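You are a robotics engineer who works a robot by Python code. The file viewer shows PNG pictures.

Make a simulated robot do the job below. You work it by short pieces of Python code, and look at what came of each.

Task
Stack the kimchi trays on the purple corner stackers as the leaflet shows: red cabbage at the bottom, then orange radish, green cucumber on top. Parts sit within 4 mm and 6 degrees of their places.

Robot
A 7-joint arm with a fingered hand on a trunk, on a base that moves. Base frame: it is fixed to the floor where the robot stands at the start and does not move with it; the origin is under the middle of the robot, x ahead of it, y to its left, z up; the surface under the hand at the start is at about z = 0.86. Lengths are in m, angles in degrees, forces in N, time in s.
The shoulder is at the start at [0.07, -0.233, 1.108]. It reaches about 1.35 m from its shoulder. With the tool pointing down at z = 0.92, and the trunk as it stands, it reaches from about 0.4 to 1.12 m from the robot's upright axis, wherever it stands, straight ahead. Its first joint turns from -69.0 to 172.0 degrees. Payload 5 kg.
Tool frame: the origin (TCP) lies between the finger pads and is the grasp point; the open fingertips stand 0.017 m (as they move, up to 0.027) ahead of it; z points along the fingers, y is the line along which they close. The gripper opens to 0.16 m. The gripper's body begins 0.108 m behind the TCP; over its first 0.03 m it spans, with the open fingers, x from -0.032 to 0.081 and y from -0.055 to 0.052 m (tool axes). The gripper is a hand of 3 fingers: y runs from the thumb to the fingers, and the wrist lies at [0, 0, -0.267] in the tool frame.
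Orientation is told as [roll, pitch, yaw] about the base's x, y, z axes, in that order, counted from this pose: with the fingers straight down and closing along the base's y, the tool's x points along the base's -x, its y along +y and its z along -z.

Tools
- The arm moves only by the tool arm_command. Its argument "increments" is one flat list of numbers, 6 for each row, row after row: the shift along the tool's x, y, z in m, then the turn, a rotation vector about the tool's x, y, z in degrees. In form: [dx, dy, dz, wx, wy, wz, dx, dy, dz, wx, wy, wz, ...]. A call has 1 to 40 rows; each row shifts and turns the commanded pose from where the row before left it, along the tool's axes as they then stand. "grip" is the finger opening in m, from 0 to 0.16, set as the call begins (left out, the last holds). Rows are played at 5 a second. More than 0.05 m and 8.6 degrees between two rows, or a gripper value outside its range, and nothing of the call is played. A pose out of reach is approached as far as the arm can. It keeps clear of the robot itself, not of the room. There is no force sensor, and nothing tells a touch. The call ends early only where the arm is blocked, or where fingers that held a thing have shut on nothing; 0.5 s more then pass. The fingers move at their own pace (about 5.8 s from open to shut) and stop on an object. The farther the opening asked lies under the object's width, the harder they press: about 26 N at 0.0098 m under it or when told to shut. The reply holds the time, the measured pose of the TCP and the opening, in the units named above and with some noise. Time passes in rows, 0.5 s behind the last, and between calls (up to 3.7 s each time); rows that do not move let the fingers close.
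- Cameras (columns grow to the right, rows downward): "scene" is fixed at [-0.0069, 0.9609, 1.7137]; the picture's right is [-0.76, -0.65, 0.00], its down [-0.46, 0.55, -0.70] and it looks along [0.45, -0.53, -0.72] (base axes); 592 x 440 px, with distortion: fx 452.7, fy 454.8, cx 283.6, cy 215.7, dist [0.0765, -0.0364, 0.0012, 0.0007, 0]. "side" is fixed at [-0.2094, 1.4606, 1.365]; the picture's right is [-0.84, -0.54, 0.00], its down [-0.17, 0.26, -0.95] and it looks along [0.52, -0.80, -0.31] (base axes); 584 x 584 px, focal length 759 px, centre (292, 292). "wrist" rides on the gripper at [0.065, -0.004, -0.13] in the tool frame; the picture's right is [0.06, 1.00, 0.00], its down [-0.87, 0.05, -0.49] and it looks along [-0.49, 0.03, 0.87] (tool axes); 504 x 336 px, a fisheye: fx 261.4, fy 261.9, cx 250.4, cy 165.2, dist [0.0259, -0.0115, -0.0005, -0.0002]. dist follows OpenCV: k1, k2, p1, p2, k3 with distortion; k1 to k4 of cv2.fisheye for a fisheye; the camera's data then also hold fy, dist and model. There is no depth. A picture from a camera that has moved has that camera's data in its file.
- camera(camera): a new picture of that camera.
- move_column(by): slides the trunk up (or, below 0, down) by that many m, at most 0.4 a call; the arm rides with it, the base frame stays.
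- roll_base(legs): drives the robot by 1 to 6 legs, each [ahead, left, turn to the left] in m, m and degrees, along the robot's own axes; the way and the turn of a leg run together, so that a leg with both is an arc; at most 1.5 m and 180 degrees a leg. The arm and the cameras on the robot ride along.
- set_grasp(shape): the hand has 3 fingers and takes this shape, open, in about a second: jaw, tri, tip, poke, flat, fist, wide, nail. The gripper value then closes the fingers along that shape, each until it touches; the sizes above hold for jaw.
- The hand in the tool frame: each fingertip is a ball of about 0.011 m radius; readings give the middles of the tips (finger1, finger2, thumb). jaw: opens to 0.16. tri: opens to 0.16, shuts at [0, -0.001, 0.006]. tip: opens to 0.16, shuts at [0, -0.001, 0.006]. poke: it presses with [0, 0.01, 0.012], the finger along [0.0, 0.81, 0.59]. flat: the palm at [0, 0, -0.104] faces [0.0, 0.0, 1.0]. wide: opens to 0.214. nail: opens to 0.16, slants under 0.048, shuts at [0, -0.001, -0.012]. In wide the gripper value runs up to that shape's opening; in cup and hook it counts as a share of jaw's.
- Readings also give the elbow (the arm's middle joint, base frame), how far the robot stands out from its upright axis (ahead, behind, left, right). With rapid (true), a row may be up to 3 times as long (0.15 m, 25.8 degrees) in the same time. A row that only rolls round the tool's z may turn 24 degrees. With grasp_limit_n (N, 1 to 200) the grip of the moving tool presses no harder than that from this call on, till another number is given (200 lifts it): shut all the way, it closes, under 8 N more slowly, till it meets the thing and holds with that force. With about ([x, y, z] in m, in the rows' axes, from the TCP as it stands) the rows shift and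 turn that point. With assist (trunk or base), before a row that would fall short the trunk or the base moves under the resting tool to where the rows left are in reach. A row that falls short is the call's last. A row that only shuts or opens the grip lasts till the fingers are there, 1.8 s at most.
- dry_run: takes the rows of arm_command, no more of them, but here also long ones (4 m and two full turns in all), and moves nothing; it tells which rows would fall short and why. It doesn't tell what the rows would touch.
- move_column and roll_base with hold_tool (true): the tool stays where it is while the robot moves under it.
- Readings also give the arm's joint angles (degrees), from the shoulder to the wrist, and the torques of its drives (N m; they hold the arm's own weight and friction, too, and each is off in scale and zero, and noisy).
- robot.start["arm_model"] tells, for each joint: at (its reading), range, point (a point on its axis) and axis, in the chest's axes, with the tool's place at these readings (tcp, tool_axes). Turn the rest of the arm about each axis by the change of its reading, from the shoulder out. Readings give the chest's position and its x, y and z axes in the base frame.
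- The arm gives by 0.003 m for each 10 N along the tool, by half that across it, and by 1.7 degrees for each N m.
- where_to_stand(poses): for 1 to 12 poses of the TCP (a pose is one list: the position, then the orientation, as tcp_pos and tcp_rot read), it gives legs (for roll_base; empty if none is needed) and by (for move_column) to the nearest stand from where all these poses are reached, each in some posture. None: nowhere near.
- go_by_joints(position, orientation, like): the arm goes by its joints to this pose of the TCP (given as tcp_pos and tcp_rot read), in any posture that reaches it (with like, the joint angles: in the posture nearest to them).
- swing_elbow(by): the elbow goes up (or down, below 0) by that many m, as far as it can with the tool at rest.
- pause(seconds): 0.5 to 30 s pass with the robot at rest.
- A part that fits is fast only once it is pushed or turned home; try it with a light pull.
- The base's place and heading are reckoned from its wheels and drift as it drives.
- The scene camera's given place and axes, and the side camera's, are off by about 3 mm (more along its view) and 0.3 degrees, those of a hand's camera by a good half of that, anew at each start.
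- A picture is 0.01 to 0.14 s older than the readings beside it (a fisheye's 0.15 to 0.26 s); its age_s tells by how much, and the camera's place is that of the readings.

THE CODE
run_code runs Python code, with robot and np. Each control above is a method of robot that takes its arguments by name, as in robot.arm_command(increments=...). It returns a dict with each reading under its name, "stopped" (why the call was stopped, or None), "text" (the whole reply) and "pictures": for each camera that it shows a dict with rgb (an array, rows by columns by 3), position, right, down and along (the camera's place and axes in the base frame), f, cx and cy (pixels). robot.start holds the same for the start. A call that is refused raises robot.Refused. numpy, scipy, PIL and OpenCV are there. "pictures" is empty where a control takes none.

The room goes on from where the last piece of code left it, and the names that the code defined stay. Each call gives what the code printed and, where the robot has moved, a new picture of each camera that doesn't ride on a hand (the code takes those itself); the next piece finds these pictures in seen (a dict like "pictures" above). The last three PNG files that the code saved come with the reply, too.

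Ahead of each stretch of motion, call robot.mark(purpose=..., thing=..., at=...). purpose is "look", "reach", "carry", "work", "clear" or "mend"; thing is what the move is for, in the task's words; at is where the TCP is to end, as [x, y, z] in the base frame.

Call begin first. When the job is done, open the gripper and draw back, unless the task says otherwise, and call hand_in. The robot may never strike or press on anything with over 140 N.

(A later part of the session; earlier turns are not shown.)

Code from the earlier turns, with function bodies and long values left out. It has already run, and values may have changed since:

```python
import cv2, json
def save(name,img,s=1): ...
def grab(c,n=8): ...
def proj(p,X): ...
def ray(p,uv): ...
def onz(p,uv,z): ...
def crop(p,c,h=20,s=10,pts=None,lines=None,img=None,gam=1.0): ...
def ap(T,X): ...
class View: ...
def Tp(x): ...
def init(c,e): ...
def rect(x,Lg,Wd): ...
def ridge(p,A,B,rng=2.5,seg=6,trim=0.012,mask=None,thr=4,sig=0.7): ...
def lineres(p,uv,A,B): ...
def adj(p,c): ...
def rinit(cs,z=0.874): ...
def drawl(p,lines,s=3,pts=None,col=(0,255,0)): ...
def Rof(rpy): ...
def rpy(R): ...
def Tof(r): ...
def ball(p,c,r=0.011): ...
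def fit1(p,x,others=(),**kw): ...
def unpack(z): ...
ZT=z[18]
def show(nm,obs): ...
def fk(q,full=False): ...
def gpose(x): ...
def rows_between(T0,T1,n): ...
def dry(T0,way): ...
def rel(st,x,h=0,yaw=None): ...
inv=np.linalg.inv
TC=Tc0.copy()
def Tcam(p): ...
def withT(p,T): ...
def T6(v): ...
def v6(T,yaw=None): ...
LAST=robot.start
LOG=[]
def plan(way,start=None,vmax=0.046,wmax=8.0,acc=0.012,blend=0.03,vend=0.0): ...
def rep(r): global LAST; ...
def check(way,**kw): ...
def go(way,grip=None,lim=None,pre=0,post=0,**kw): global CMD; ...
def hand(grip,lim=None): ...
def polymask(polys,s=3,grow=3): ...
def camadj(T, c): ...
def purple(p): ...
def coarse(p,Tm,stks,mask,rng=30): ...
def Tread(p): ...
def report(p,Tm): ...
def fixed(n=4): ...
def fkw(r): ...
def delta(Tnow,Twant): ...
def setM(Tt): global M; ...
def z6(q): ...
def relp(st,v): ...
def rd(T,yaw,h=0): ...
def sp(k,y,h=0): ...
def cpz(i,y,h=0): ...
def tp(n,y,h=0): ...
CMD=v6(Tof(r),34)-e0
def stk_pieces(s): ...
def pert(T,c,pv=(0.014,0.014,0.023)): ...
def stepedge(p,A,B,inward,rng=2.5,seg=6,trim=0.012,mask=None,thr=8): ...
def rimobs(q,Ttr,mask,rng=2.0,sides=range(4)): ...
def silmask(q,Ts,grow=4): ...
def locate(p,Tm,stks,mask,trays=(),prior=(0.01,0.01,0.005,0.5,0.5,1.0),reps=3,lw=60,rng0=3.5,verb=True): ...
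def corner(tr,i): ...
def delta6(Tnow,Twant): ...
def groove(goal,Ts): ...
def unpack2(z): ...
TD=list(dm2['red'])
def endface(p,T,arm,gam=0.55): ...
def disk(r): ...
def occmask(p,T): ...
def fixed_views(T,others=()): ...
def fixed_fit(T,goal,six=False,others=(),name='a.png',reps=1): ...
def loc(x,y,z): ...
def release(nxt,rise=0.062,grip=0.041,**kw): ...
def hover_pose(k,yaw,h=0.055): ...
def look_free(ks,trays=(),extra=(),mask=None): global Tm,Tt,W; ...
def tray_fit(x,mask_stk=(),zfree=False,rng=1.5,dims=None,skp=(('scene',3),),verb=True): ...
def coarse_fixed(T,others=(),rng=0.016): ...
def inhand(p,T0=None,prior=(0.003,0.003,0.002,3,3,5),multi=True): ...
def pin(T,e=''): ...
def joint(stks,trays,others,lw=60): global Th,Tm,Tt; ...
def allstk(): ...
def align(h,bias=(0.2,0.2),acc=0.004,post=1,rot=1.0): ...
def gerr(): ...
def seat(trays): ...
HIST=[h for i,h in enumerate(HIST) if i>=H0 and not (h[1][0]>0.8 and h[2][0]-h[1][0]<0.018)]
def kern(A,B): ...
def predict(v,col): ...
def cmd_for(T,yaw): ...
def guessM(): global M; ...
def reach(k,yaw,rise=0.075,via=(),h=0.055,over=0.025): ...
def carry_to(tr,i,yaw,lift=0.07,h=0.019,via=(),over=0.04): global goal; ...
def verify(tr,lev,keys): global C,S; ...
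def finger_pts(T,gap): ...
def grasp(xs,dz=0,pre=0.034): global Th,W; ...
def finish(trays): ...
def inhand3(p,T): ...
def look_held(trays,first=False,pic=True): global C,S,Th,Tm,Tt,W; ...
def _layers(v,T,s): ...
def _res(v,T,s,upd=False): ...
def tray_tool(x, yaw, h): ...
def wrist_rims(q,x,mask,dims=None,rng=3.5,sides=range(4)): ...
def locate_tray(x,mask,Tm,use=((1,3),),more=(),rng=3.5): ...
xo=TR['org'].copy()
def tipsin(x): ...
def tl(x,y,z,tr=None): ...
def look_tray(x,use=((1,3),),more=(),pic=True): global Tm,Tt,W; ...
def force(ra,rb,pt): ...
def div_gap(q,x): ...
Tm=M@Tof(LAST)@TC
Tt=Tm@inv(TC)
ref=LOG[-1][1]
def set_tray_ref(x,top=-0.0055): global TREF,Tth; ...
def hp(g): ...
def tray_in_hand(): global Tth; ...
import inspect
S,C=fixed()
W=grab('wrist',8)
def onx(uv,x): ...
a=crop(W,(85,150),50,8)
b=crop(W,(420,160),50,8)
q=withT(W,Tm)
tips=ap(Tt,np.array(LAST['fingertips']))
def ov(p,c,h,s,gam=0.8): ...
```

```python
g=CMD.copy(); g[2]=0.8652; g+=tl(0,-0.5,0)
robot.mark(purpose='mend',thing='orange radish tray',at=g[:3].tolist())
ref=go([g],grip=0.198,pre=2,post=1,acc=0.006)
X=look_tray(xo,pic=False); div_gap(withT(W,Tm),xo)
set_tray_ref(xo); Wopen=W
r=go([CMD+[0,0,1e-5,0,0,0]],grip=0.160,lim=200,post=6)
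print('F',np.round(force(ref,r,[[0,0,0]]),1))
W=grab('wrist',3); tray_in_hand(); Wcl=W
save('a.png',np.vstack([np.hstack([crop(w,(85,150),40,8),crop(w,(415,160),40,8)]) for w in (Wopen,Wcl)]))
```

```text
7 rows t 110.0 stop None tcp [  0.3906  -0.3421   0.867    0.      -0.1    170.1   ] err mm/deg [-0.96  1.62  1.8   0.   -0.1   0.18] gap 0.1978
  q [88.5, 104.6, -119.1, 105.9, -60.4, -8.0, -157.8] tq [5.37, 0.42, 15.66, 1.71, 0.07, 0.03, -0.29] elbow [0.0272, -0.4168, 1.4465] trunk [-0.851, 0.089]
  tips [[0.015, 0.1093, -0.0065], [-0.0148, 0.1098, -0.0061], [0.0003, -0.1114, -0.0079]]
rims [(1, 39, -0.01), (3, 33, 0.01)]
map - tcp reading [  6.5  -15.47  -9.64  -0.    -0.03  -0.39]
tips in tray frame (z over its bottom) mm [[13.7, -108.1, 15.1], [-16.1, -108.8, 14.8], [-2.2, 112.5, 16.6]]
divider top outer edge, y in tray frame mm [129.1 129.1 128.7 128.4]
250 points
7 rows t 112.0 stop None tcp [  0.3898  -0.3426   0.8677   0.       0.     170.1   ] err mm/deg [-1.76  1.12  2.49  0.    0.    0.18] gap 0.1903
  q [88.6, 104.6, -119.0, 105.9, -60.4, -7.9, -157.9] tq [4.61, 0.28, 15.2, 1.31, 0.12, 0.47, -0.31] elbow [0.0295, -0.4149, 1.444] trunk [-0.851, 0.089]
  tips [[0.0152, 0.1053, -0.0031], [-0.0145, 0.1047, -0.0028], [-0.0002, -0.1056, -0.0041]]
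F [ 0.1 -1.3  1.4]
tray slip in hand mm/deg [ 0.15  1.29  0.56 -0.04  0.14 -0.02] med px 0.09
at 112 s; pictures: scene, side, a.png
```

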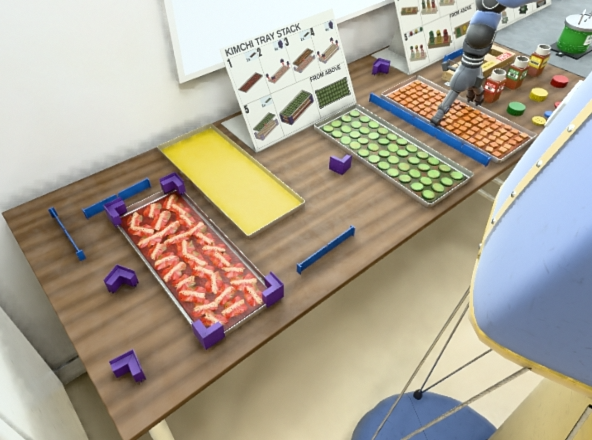

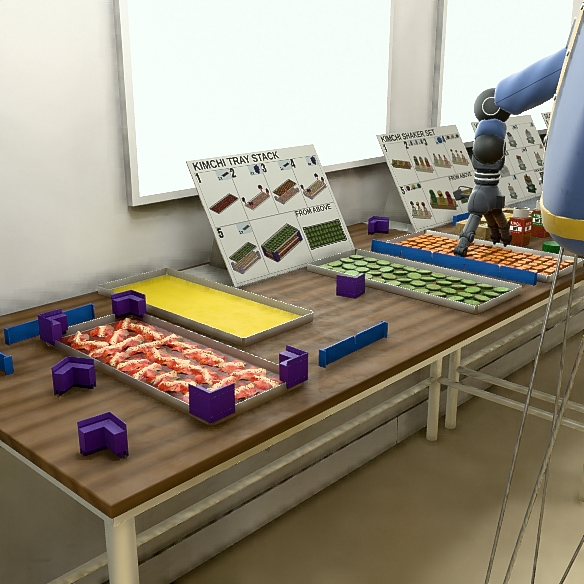

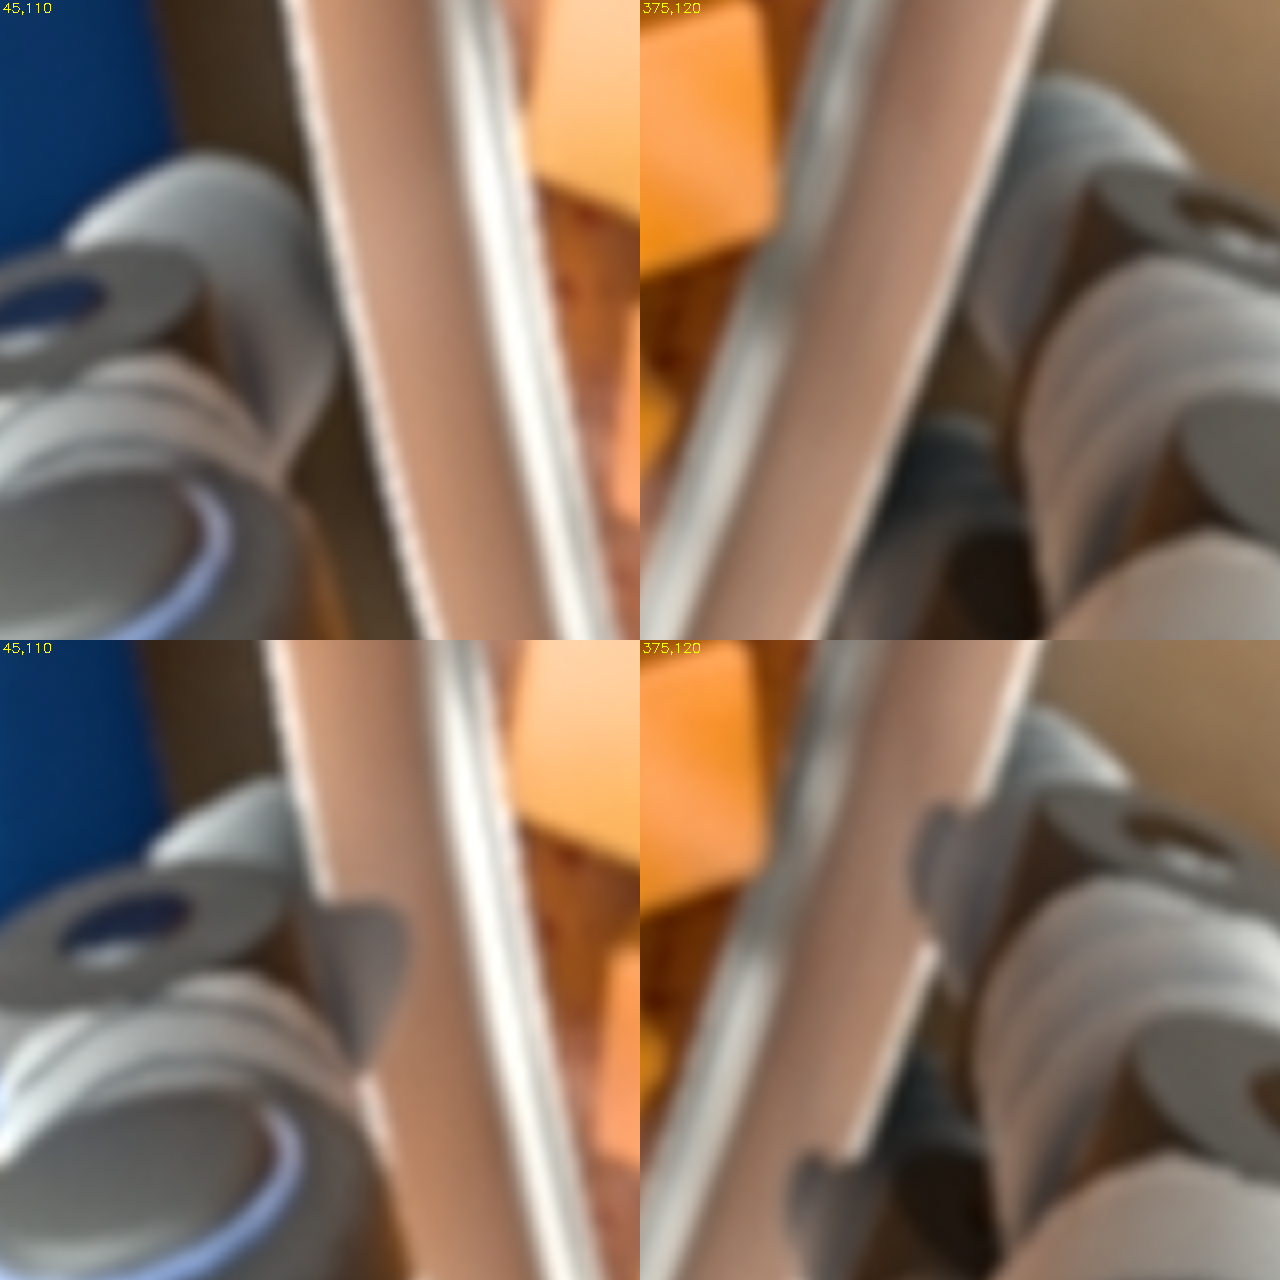

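```python
robot.mark(purpose='carry',thing='orange radish tray',at=(CMD[:3]+[0,0,0.015]).tolist())
Wl=[]
for k in range(5):
    r=go([CMD+[0,0,0.003,0,0,0]])
    print('F',np.round(force(ref,r,[[0,0,0]]),1))
    W=grab('wrist',2); s=tray_in_hand(); Wl.append(W)
    if s[2]>0.0055: break
save('a.png',np.vstack([np.hstack([crop(w,(85,150),30,6),crop(w,(415,160),30,6)]) for w in [Wcl]+Wl]))
```

```text
1 rows t 112.4 stop None tcp [  0.3898  -0.3425   0.8679  -0.1     -0.1    170.2   ] err mm/deg [-1.76  1.22 -0.31 -0.1  -0.1   0.28] gap 0.1903
  q [88.5, 104.7, -118.9, 106.0, -60.5, -7.9, -157.9] tq [4.93, 1.34, 17.36, 2.81, -0.18, 0.31, -0.22] elbow [0.0295, -0.4149, 1.444] trunk [-0.851, 0.089]
  tips [[0.0152, 0.1053, -0.0031], [-0.0145, 0.1047, -0.0028], [-0.0002, -0.1056, -0.0041]]
F [ 1.  -0.9 -5.3]
tray slip in hand mm/deg [ 0.15  1.29  0.57 -0.05  0.14 -0.02] med px 0.09
1 rows t 112.8 stop None tcp [  0.3892  -0.3426   0.8685   0.      -0.1    170.2   ] err mm/deg [-2.36  1.12 -2.71  0.   -0.1   0.28] gap 0.1895
  q [88.4, 104.7, -118.7, 106.1, -60.7, -8.0, -157.8] tq [7.29, 1.48, 19.77, 1.77, -0.31, 0.27, -0.19] elbow [0.0246, -0.4173, 1.4464] trunk [-0.851, 0.089]
  tips [[0.0152, 0.1053, -0.0031], [-0.0145, 0.1047, -0.0028], [-0.0002, -0.1056, -0.0041]]
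F [  1.2  -0.4 -11.9]
tray slip in hand mm/deg [ 0.19  1.23  0.33 -0.05  0.08 -0.02] med px 0.08
1 rows t 113.3 stop None tcp [  0.3907  -0.3434   0.8714   0.      -0.1    170.1   ] err mm/deg [-0.86  0.32 -2.81  0.   -0.1   0.18] gap 0.1895
  q [88.3, 104.9, -118.2, 106.4, -61.1, -8.1, -157.7] tq [8.71, 0.89, 21.43, 2.64, -0.15, 0.04, -0.26] elbow [0.0257, -0.4145, 1.4468] trunk [-0.851, 0.089]
  tips [[0.0152, 0.1053, -0.0031], [-0.0145, 0.1047, -0.0028], [-0.0002, -0.1056, -0.0041]]
F [  0.7   0.  -15.6]
tray slip in hand mm/deg [ 0.14  1.44 -0.4   0.    0.14 -0.02] med px 0.1
1 rows t 113.8 stop None tcp [  0.3908  -0.3414   0.8758   0.       0.     170.1   ] err mm/deg [-0.76  2.32 -1.41  0.    0.    0.18] gap 0.1886
  q [88.3, 105.2, -117.7, 106.7, -61.5, -8.1, -157.6] tq [6.08, 0.65, 19.46, 2.19, -0.08, 0.4, -0.2] elbow [0.0227, -0.4192, 1.4457] trunk [-0.851, 0.089]
  tips [[0.0146, 0.1032, -0.0027], [-0.0154, 0.1033, -0.0015], [0.0004, -0.1045, -0.0032]]
F [ 0.7 -1.  -9.8]
tray slip in hand mm/deg [ 0.1   1.69 -2.84 -0.01  0.24 -0.05] med px 0.1
1 rows t 114.4 stop None tcp [  0.3906  -0.3419   0.8763  -0.1      0.     170.1   ] err mm/deg [-0.96  1.82 -3.91 -0.1   0.    0.18] gap 0.1876
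  q [88.3, 105.3, -117.3, 106.8, -61.9, -8.0, -157.6] tq [8.31, 1.92, 19.2, 1.8, -0.48, 0.22, -0.32] elbow [0.0205, -0.4179, 1.449] trunk [-0.851, 0.089]
  tips [[0.0152, 0.102, -0.0012], [-0.0156, 0.1017, -0.0005], [0.0004, -0.1045, -0.0032]]
F [  1.7  -0.2 -11.6]
tray slip in hand mm/deg [ 0.12  2.85 -9.21 -0.1   0.11 -0.06] med px 0.14
at 114 s; pictures: scene, side
```

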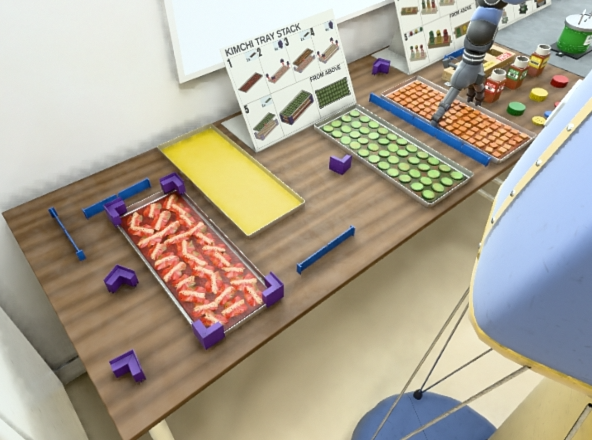

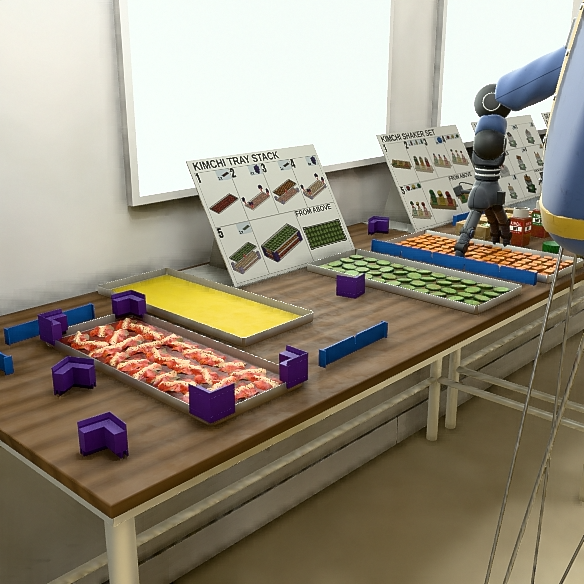

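```python
r=robot.camera(camera='wrist'); print(r['text'][:600]); print(r.keys())
W=grab('wrist',4); Wn=W
g0=cv2.cvtColor(Wcl['rgb'],cv2.COLOR_RGB2GRAY)
def edge(w,v,lo,hi,fn,thr,rev=False):
    row=fn(w['rgb'][v-1:v+2].astype(float)).mean(0)[lo:hi]
    if rev: row=row[::-1]
    i=np.nonzero(row>thr)[0][0]; u=i-1+(thr-row[i-1])/(row[i]-row[i-1]); return (hi-1-u) if rev else lo+u
def peak(w,v,lo,hi):
    row=w['rgb'][v-3:v+4,:,2].astype(float).mean(0)[lo:hi]; i=np.argmax(row); return lo+i+0.5*(row[i-1]-row[i+1])/(row[i-1]-2*row[i]+row[i+1])
q=withT(W,TC)
for w in [Wopen,Wcl]+Wl+[Wn]:
    d=edge(w,90,5,60,lambda a:a[...,2]-a[...,0],20); l=peak(w,90,66,91); rr=peak(w,90,420,445)
    t=lambda u:(lambda d_:d_[1]/d_[2])(ray(q,(u,90))[0])
    Z=0.1917/(t(rr)-t(l)); print('div %.2f rimL %.2f rimR %.2f  cam height over rim %.2f  yL %.2f  divider tan %.4f'%(d,l,rr,Z*1e3,t(l)*Z*1e3,t(d)))
save('a.png',np.hstack([np.vstack([crop(w,(80,150),22,5),crop(w,(418,165),22,5)]) for w in [Wcl]+Wl+[Wn]]))
save('b.png',Wn['rgb'],3)
```

```text
taken
dict_keys(['stopped', 'text', 'taken', 'pictures'])
div 23.29 rimL 78.69 rimR 432.54  cam height over rim 121.98  yL -90.46  divider tan -1.1152
div 21.20 rimL 76.33 rimR 431.33  cam height over rim 121.49  yL -91.74  divider tan -1.1322
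div 21.22 rimL 76.33 rimR 431.33  cam height over rim 121.49  yL -91.74  divider tan -1.1321
div 21.61 rimL 76.70 rimR 431.23  cam height over rim 121.70  yL -91.64  divider tan -1.1289
div 23.08 rimL 77.11 rimR 429.93  cam height over rim 122.48  yL -91.94  divider tan -1.1169
div 26.22 rimL 79.43 rimR 426.83  cam height over rim 124.99  yL -92.16  divider tan -1.0918
div 33.15 rimL 84.27 rimR 420.10  cam height over rim 130.57  yL -92.72  divider tan -1.0384
div 33.14 rimL 84.27 rimR 420.11  cam height over rim 130.57  yL -92.71  divider tan -1.0385
at 114 s; pictures: a.png, b.png
```

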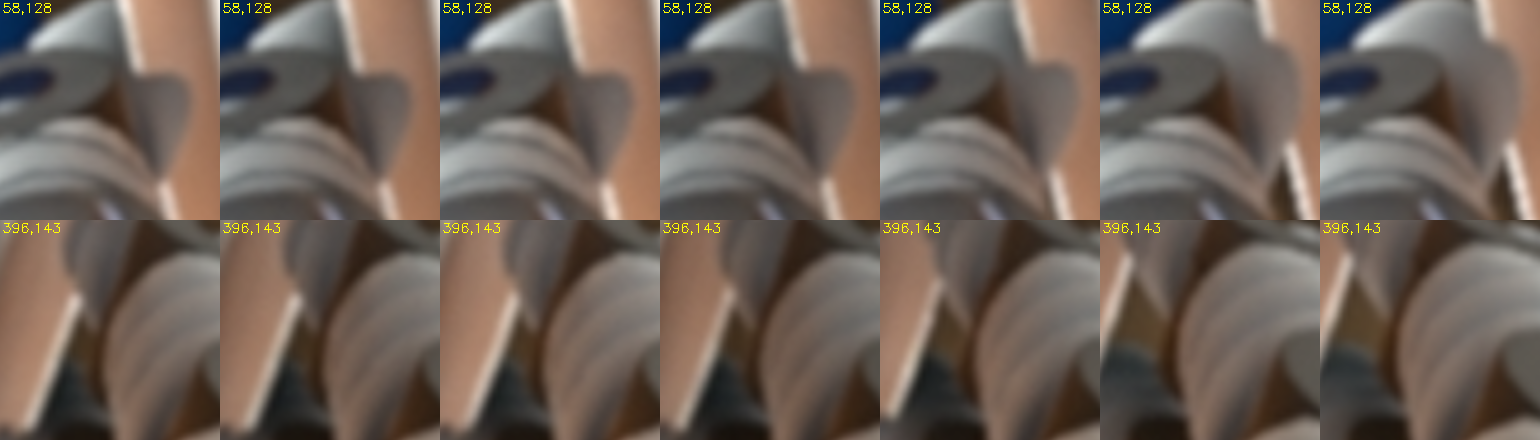

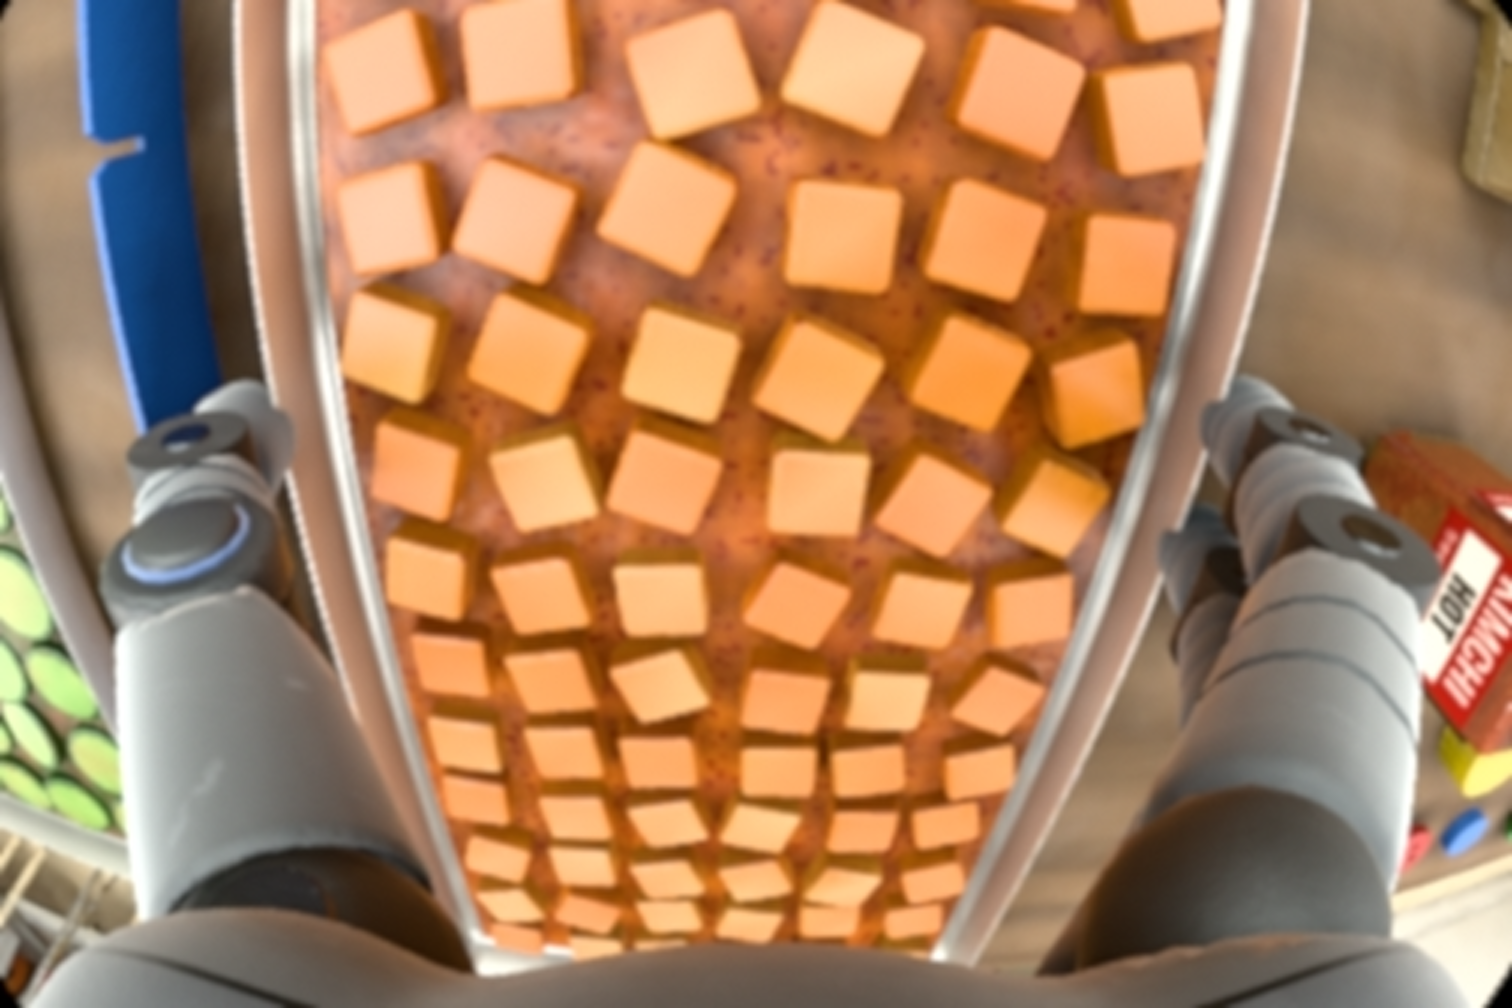

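```python
Tm0=Tm.copy()   # camera pose for Wopen
q0=withT(Wopen,Tm0)
G0=cv2.cvtColor(Wopen['rgb'],cv2.COLOR_RGB2GRAY)
def hp2(g):
    g=g.astype(np.float32); return np.clip(128+6*(cv2.GaussianBlur(g,(0,0),1.0)-cv2.GaussianBlur(g,(0,0),5)),0,255).astype(np.uint8)
pts={'notch':((33,51),0.025),'block':((498,60),0.0),'bottle':((492,208),0.05),'bottle2':((486,228),0.05),'wood1':((468,40),0),'wood2':((468,85),0),'wood3':((488,105),0),'wood4':((455,115),0),'grn':((14,248),0.01)}
seq=[Wopen,Wcl]+Wl
P=np.array([v[0] for v in pts.values()],np.float32); PP=[P.copy()]
for a,b in zip(seq[:-1],seq[1:]):
    p1,st,er=cv2.calcOpticalFlowPyrLK(hp2(cv2.cvtColor(a['rgb'],cv2.COLOR_RGB2GRAY)),hp2(cv2.cvtColor(b['rgb'],cv2.COLOR_RGB2GRAY)),PP[-1].reshape(-1,1,2),None,winSize=(25,25),maxLevel=1); PP.append(p1[:,0])
X3=np.array([onz(q0,v[0],ZT+v[1])[0] for v in pts.values()])
for w,p in zip(seq[1:],PP[1:]):
    W=w; Tth=TREF[3]; tray_in_hand(); Tc=Tp(xo)@inv(Tth)@TC     # camera pose if the tray had not moved
    print({k:np.round(d,1).tolist() for k,d in zip(pts,p-proj(withT(w,Tc),X3))})
# warp the open picture on the table plane into the last one
Xg,Yg=np.meshgrid(np.arange(504),np.arange(336)); Pz=onz(withT(Wn,Tc),np.c_[Xg.ravel(),Yg.ravel()],ZT); uv=proj(q0,Pz).reshape(336,504,2).astype(np.float32)
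wr=cv2.remap(Wopen['rgb'],uv[...,0],uv[...,1],cv2.INTER_CUBIC)
a=hp2(cv2.cvtColor(wr,cv2.COLOR_RGB2GRAY)); b=hp2(cv2.cvtColor(Wn['rgb'],cv2.COLOR_RGB2GRAY))
save('a.png',np.dstack([a,b,b]),3)
S0,C0=S,C; S,C=fixed()
def ana(p0,p1,c,h,s):
    a=cv2.cvtColor(crop(p0,c,h,s),cv2.COLOR_RGB2GRAY); b=cv2.cvtColor(crop(p1,c,h,s),cv2.COLOR_RGB2GRAY); return np.dstack([a,b,b])
save('b.png',np.hstack([ana(S0,S,(425,242),25,10),ana(S0,S,(500,255),25,10),ana(S0,S,(558,265),25,10)]))
for nm,p0,p1 in (('side',S0,S),('scene',C0,C)):
    Xs=ap(Tp(xo),np.array([[0.19,0,-0.005],[0.1,-0.02,-0.005],[-0.1,-0.02,-0.005],[-0.19,-0.02,-0.005]])); u=proj(p0,Xs).astype(np.float32)
    u1,st,er=cv2.calcOpticalFlowPyrLK(cv2.cvtColor(p0['rgb'],cv2.COLOR_RGB2GRAY),cv2.cvtColor(p1['rgb'],cv2.COLOR_RGB2GRAY),u.reshape(-1,1,2),None,winSize=(17,9),maxLevel=0)
    print(nm,np.round(u1[:,0]-u,2).tolist(),'per mm up',np.round(proj(p0,Xs+[0,0,1e-3])-u,2)[0],'per mm left',np.round(proj(p0,Xs+tl(0,1,0)[:3])-u,2)[0])
W=Wn
```

```text
tray slip in hand mm/deg [ 0.15  1.29  0.56 -0.04  0.14 -0.02] med px 0.09
{'notch': [0.1, -0.0], 'block': [0.1, -0.4], 'bottle': [0.0, 0.2], 'bottle2': [-0.4, 0.1], 'wood1': [-0.1, -0.2], 'wood2': [0.1, -0.0], 'wood3': [0.2, 0.1], 'wood4': [-0.3, -0.0], 'grn': [0.1, 0.1]}
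tray slip in hand mm/deg [ 0.15  1.29  0.57 -0.05  0.14 -0.02] med px 0.09
{'notch': [0.1, 0.0], 'block': [0.1, -0.4], 'bottle': [0.0, 0.1], 'bottle2': [-0.4, 0.1], 'wood1': [-0.0, -0.0], 'wood2': [0.2, 0.0], 'wood3': [0.2, 0.2], 'wood4': [-0.4, -0.1], 'grn': [0.1, 0.1]}
tray slip in hand mm/deg [ 0.19  1.23  0.33 -0.05  0.08 -0.02] med px 0.08
{'notch': [0.1, -0.0], 'block': [0.0, -0.6], 'bottle': [0.1, 0.2], 'bottle2': [-0.3, 0.1], 'wood1': [-0.0, -0.2], 'wood2': [0.2, -0.0], 'wood3': [0.4, 0.1], 'wood4': [-0.4, -0.1], 'grn': [0.2, 0.2]}
tray slip in hand mm/deg [ 0.14  1.44 -0.4   0.    0.14 -0.02] med px 0.1
{'notch': [0.8, -1.1], 'block': [0.2, -1.0], 'bottle': [0.2, -0.9], 'bottle2': [-0.2, -1.1], 'wood1': [0.2, -0.7], 'wood2': [0.1, -0.9], 'wood3': [0.5, -0.6], 'wood4': [0.1, -1.1], 'grn': [0.4, -0.9]}
tray slip in hand mm/deg [ 0.1   1.69 -2.84 -0.01  0.24 -0.05] med px 0.1
{'notch': [1.3, -0.6], 'block': [0.4, -0.5], 'bottle': [-0.0, -0.9], 'bottle2': [-0.2, -1.5], 'wood1': [0.4, -0.2], 'wood2': [-0.1, -0.6], 'wood3': [0.8, -0.4], 'wood4': [0.1, 0.4], 'grn': [0.7, -0.6]}
tray slip in hand mm/deg [ 0.12  2.85 -9.21 -0.1   0.11 -0.06] med px 0.14
{'notch': [2.0, -0.1], 'block': [1.3, 0.1], 'bottle': [1.4, -0.5], 'bottle2': [1.2, -1.0], 'wood1': [1.4, 0.2], 'wood2': [1.4, 0.2], 'wood3': [2.4, 0.9], 'wood4': [0.9, 1.9], 'grn': [0.7, 0.5]}
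side [[-0.25999999046325684, 0.14000000059604645], [-0.33000001311302185, 0.36000001430511475], [-0.33000001311302185, 0.1599999964237213], [-0.23999999463558197, 0.18000000715255737]] per mm up [ 0.02 -0.36] per mm left [-0.21  0.07]
scene [[-0.25, 0.28999999165534973], [-0.03999999910593033, 0.27000001072883606], [-0.20000000298023224, 0.36000001430511475], [-0.12999999523162842, 0.38999998569488525]] per mm up [ 0.06 -0.26] per mm left [-0.19  0.1 ]
at 114 s; pictures: a.png, b.png
```

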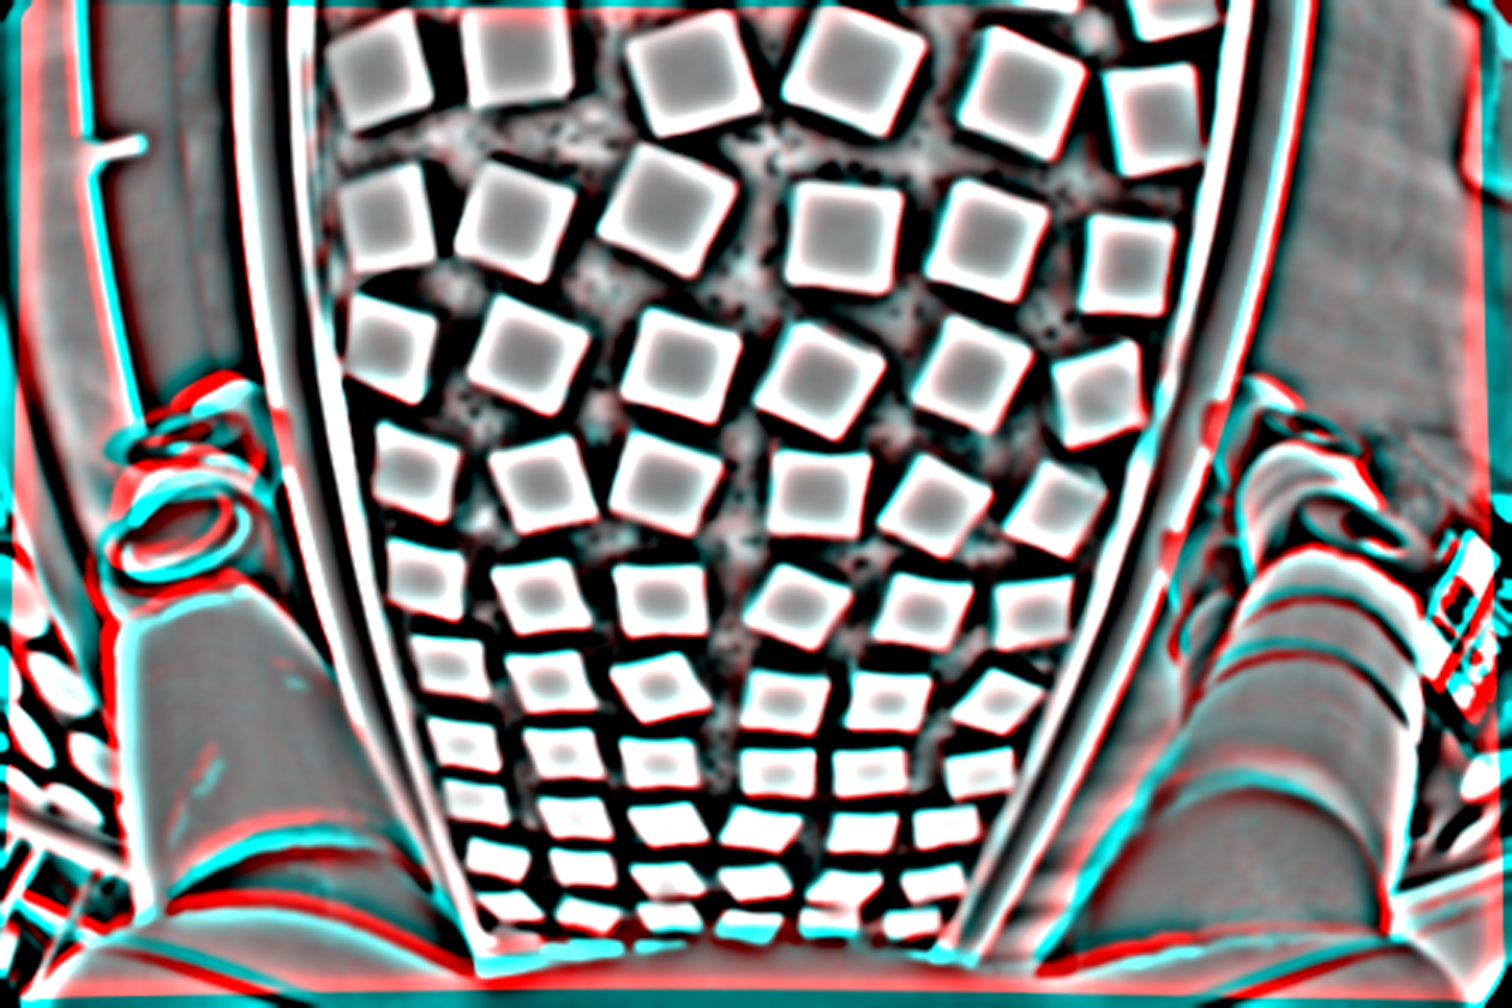

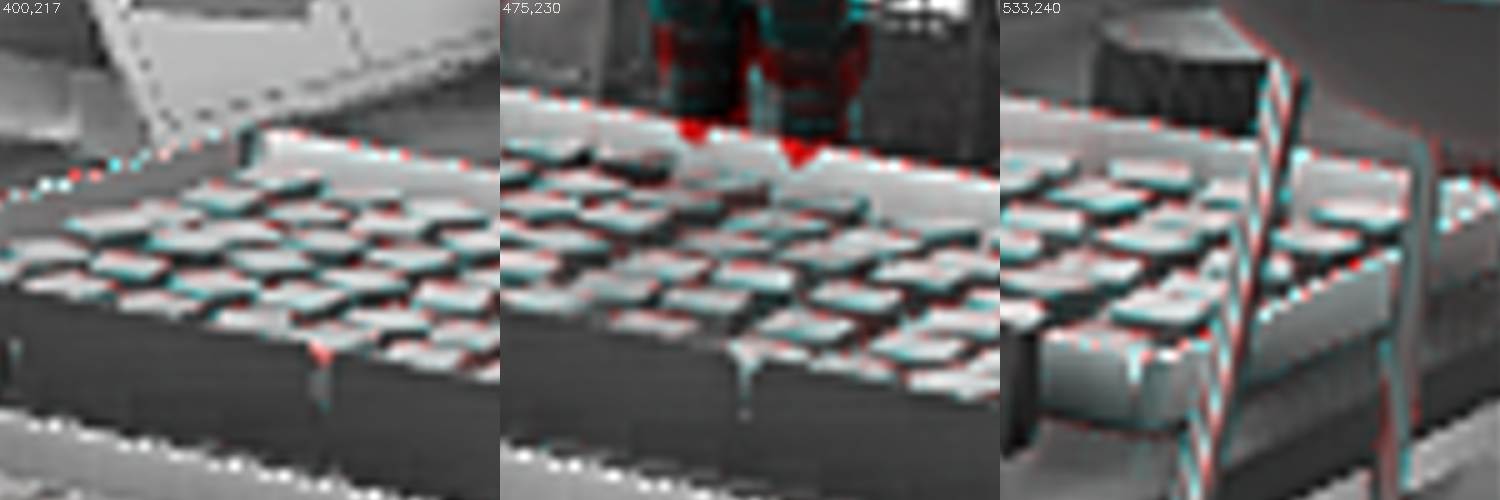

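```python
def camh(w):
    l=peak(w,90,66,96); rr=peak(w,90,412,445); q=withT(w,TC)
    t=lambda u:(lambda d_:d_[1]/d_[2])(ray(q,(u,90))[0]); Z=0.1917/(t(rr)-t(l)); return round(l,2),round(rr,2),round(Z*1e3,2),round(t(l)*Z*1e3,2)
for k in range(2):
    r=robot.pause(seconds=0.5); rep(r); print('F',np.round(force(ref,r,[[0,0,0]]),1))
    W=grab('wrist',3); print(W.get('age_s')); tray_in_hand()
save('a.png',np.hstack([np.vstack([crop(w,(80,150),30,8),crop(w,(410,160),30,8)]) for w in [Wcl,Wn,W]]))
```

```text
t 114.9 stop None tcp [  0.3906  -0.3416   0.8768   0.      -0.1    170.1   ] err mm/deg [-0.96  2.12 -3.41  0.   -0.1   0.18] gap 0.1863
  q [88.3, 105.3, -117.3, 106.8, -61.9, -8.0, -157.6] tq [6.19, 3.08, 20.13, 0.89, -0.71, -0.25, -0.19] elbow [0.0205, -0.4179, 1.449] trunk [-0.851, 0.089]
  tips [[0.0152, 0.102, -0.0012], [-0.0156, 0.1017, -0.0005], [0.0004, -0.1045, -0.0032]]
Traceback (most recent call last):
  File "code75", line 5, in <module>
    r=robot.pause(seconds=0.5); rep(r); print('F',np.round(force(ref,r,[[0,0,0]]),1))
                                                           ~~~~~^^^^^^^^^^^^^^^^^
  File "code61", line 3, in force
    A=np.array(rb['chest axes']).T; T,ps,ax=fk(rb['joint angles'],True); P_=ap(T,pt)[0]
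                                            ~~^^^^^^^^^^^^^^^^^^^^^^^^^
  File "code11", line 29, in fk
    Rs=Rot.from_rotvec(AX*np.radians(np.array(q)-q0)[:,None]).as_matrix()
                                     ~~~~~~~~~~~^~~
TypeError: unsupported operand type(s) for -: 'float' and 'dict'
at 115 s; pictures: scene, side
```

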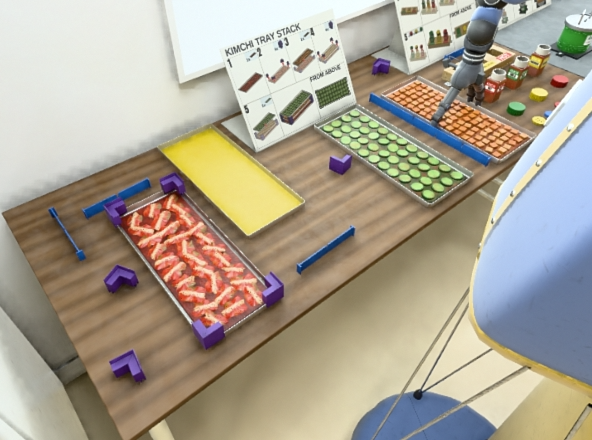

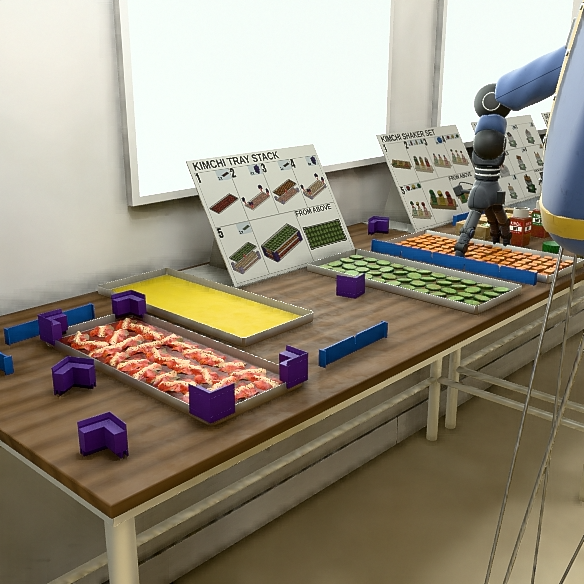

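```python
import dis,types
def gl(code):
    s=set()
    for i in dis.get_instructions(code):
        if i.opname=='LOAD_GLOBAL': s.add(i.argval)
    for c_ in code.co_consts:
        if isinstance(c_,types.CodeType): s|=gl(c_)
    return s
USED={}
for n_,f_ in list(globals().items()):
    if isinstance(f_,types.FunctionType) and f_.__code__.co_filename.startswith('code') and int(f_.__code__.co_filename[4:])<67:
        for g_ in gl(f_.__code__):
            if g_ in globals(): USED.setdefault(g_,[]).append(n_)
mine='q0 P G0 Tm0 S0 C0 Tc X3 g g0 edge peak ov pts seq ana tips Z t l d u a b uv wr Xs Xg Yg Pz PP onx hp2 s k X Wl Wn F e c n f w p p0 p1 st er nm rr u1 x q r camh ref'.split()
print({k_:USED[k_] for k_ in mine if k_ in USED})
print(sorted(USED))
print(robot.start['arm_model'].keys() if isinstance(robot.start['arm_model'],dict) else robot.start['arm_model'])
print(str(robot.start['arm_model'])[:600])
```

```text
{'q0': ['fk']}
['AX', 'C', 'CA', 'CMD', 'ConvexHull', 'FREE', 'G', 'GC', 'HIST', 'HT', 'HW', 'Image', 'KP', 'LAST', 'LOG', 'M', 'MK41', 'MKH', 'MKW', 'MY', 'OFF', 'P0', 'PL', 'PSF', 'PT', 'R0', 'RO', 'Rof', 'Rot', 'Rz', 'S', 'SEAT', 'SH', 'SO', 'ST', 'T4', 'T6', 'TC', 'TD', 'TH0', 'TR', 'TREF', 'TT0', 'Tc0', 'Tcam', 'Th', 'Tm', 'Tof', 'Toi', 'Tp', 'Tread', 'Tt', 'UP', 'View', 'W', 'YC', 'YCi', 'ZT', '_pc', 'adj', 'align', 'allstk', 'ap', 'ball', 'camR', 'camadj', 'cast', 'check', 'cmd_for', 'cname', 'coarse', 'coarse_fixed', 'corner', 'cp', 'crop', 'cv2', 'delta', 'delta6', 'disk', 'drawl', 'fit1', 'fixed', 'fixed_fit', 'fixed_views', 'fk', 'gaussian_filter1d', 'gerr', 'gn', 'go', 'goal', 'gpose', 'grab', 'groove', 'guessM', 'hand', 'hp', 'hullplanes', 'inhand', 'inhand3', 'inv', 'joint', 'kern', 'least_squares', 'lineres', 'loc', 'locate', 'locate_tray',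 'look_held', 'map_coordinates', 'np', 'occmask', 'onz', 'pert', 'pin', 'plan', 'predict', 'proj', 'purple', 'q0', 'ray', 'rd', 'rect', 'rep', 'report', 'ridge', 'rimobs', 'robot', 'rows_between', 'rpy', 'save', 'seat', 'setM', 'silmask', 'stepedge', 'stk_lines', 'stk_pieces', 'stks', 'tipsin', 'tn', 'tri', 'unpack2', 'v6', 'vs', 'withT', 'xo', 'z0']
dict_keys(['at', 'range', 'point', 'axis', 'slides', 'tcp', 'tool_axes'])
{'at': [137.08, 13.98, -107.42, 93.47, -83.69, 44.81, 74.82], 'range': [[-66.0, 170.0], [-23.0, 147.0], [-147.0, 147.0], [2.0, 144.0], [-84.0, 84.0], [-115.0, 115.0], [-172.0, 172.0]], 'point': [[0.0654, -0.1429, 0.0011], [0.0654, -0.2309, 0.0013], [0.1762, -0.2713, 0.1216], [0.449, -0.3308, 0.4009], [0.617, 0.0604, 0.3943], [0.6816, 0.0428, 0.328], [0.682, 0.0426, 0.273]], 'axis': [[0.0, -1.0, 0.0021], [0.7351, -0.0014, -0.6779], [0.6579, -0.2401, 0.7139], [-0.6524, 0.292, 0.6994], [0.6794, -0.1836, 0.7104], [0.2621, 0.965, -0.0013], [0.0074, -0.0034, -1.0]], 'slides': [False, False, False, F
at 115 s; pictures: none, as the robot has not moved
```

```python
q0=np.array(robot.start['arm_model']['at'])
print('F',np.round(force(ref,LAST,[[0,0,0]]),1))
W=grab('wrist',3); print(W.get('age_s')); tray_in_hand()
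r=robot.pause(seconds=1.0); rep(r); print('F',np.round(force(ref,r,[[0,0,0]]),1))
W=grab('wrist',3); tray_in_hand()
save('a.png',np.hstack([np.vstack([crop(w,(80,150),30,8),crop(w,(410,160),30,8)]) for w in [Wcl,Wn,W]]))
```

```text
F [  2.    1.7 -13.3]
0.202
tray slip in hand mm/deg [  0.15   2.46 -10.1   -0.08   0.12  -0.05] med px 0.17
t 115.9 stop None tcp [  0.3905  -0.3418   0.8767   0.      -0.1    170.1   ] err mm/deg [-1.06  1.92 -3.51  0.   -0.1   0.18] gap 0.1863
  q [88.3, 105.3, -117.3, 106.8, -62.0, -8.0, -157.6] tq [7.0, 3.23, 19.47, 1.34, -0.63, -0.32, -0.3] elbow [0.0205, -0.4179, 1.449] trunk [-0.851, 0.089]
  tips [[0.0152, 0.102, -0.0012], [-0.0156, 0.1017, -0.0005], [0.0004, -0.1045, -0.0032]]
F [  1.7   1.8 -11.9]
tray slip in hand mm/deg [  0.18   2.49 -10.1   -0.02   0.11  -0.05] med px 0.17
at 116 s; pictures: scene, side, a.png
```

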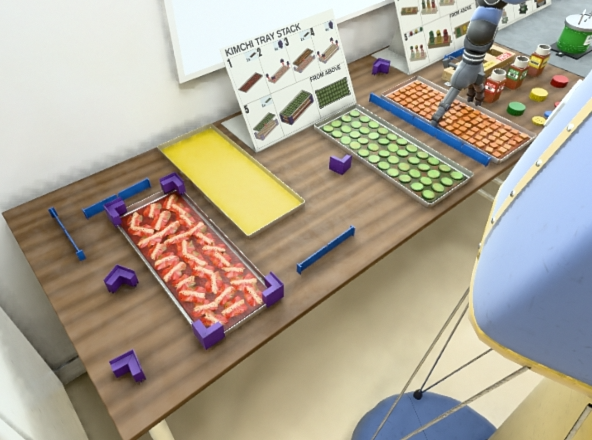

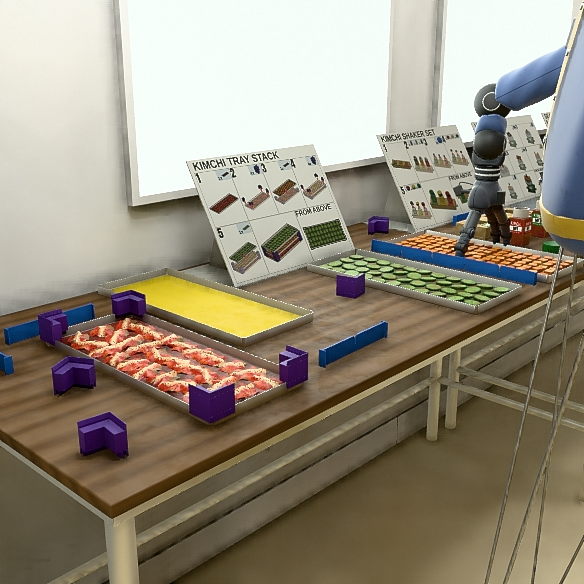

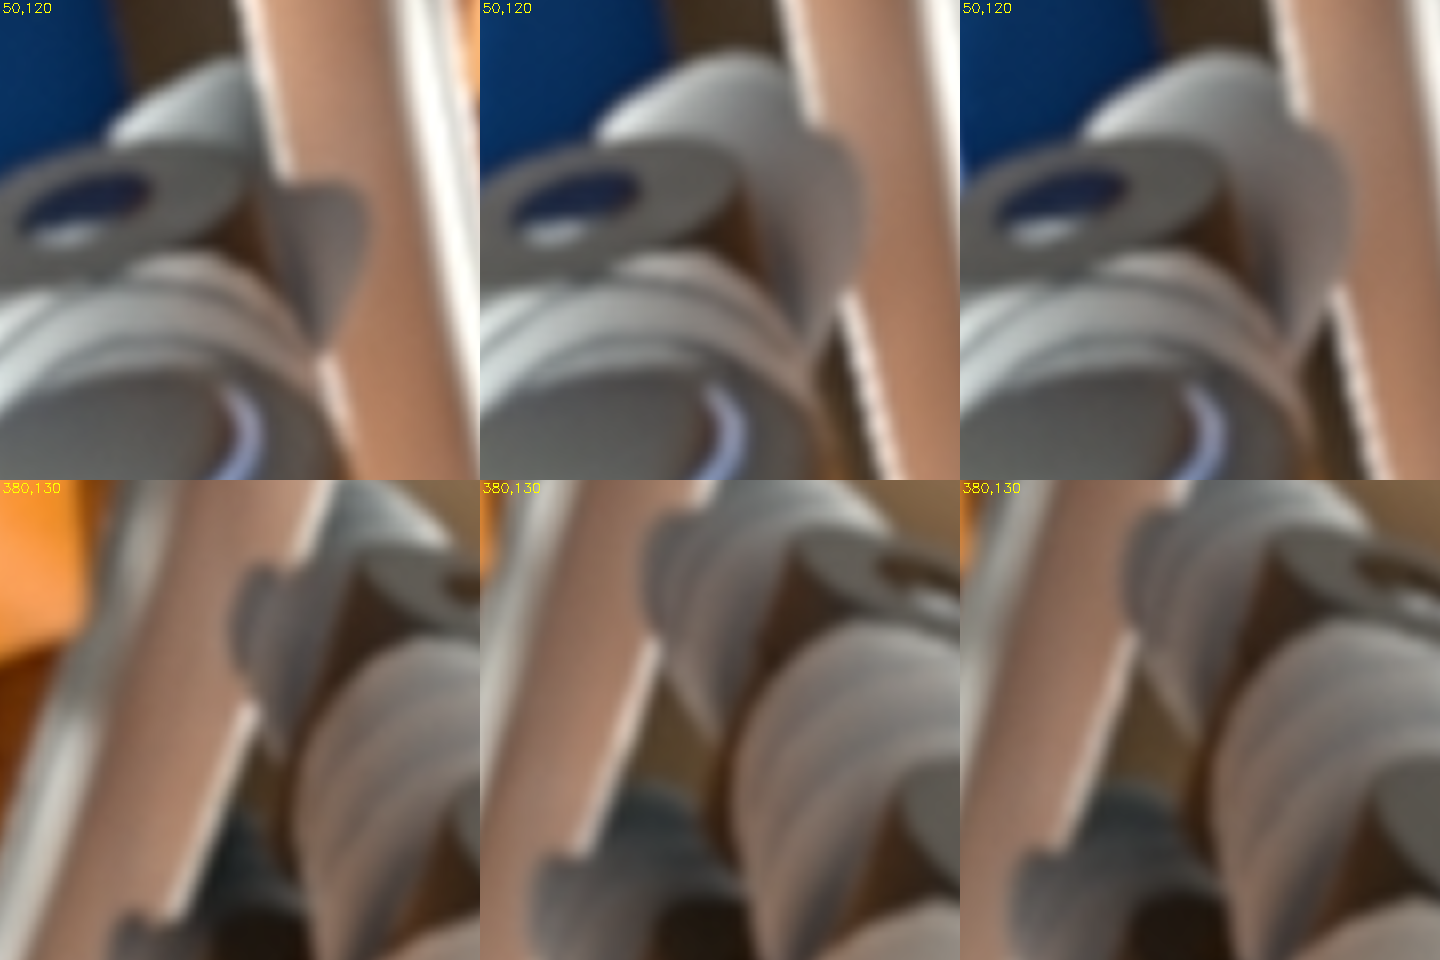

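```python
def fing_shift(wa,wb):
    """image shift of thumb and finger knuckles (px)"""
    P_=np.array([[60,146],[436,144],[62,183],[458,178]],np.float32)
    p1,st,er=cv2.calcOpticalFlowPyrLK(cv2.cvtColor(wa['rgb'],cv2.COLOR_RGB2GRAY),cv2.cvtColor(wb['rgb'],cv2.COLOR_RGB2GRAY),P_.reshape(-1,1,2),None,winSize=(25,13),maxLevel=1)
    print('knuckle shifts px (thumb1,finger1,thumb2,finger2)',np.round(p1[:,0]-P_,2).astype(float).round(2).tolist())
Wb=W
r=robot.arm_command(increments=[0.]*12,grip=0.0,grasp_limit_n=200); rep(r)
if r['finger_gap']<0.179: r=hand(0.19)
print('F',np.round(force(ref,r,[[0,0,0]]),1))
W=grab('wrist',3); tray_in_hand(); fing_shift(Wb,W); fing_shift(Wb,Wcl)
```

```text
t 116.4 stop None tcp [  0.3905  -0.3418   0.8767   0.      -0.1    170.1   ] err mm/deg [-1.06  1.92 -3.51  0.   -0.1   0.18] gap 0.1863
  q [88.3, 105.3, -117.3, 106.8, -62.0, -8.0, -157.6] tq [6.02, 2.55, 19.32, 1.34, -0.61, -0.3, -0.25] elbow [0.0205, -0.4179, 1.449] trunk [-0.851, 0.089]
  tips [[0.0152, 0.102, -0.0012], [-0.0156, 0.1017, -0.0005], [0.0004, -0.1045, -0.0032]]
F [  1.6   1.7 -11.1]
tray slip in hand mm/deg [  0.18   2.49 -10.1   -0.03   0.11  -0.05] med px 0.16
knuckle shifts px (thumb1,finger1,thumb2,finger2) [[0.17, -0.08], [-0.26, -0.19], [1.94, -1.07], [-0.22, -0.18]]
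knuckle shifts px (thumb1,finger1,thumb2,finger2) [[-10.88, 3.35], [5.56, 2.08], [1.16, -0.71], [4.61, 2.15]]
at 116 s; pictures: scene, side
```

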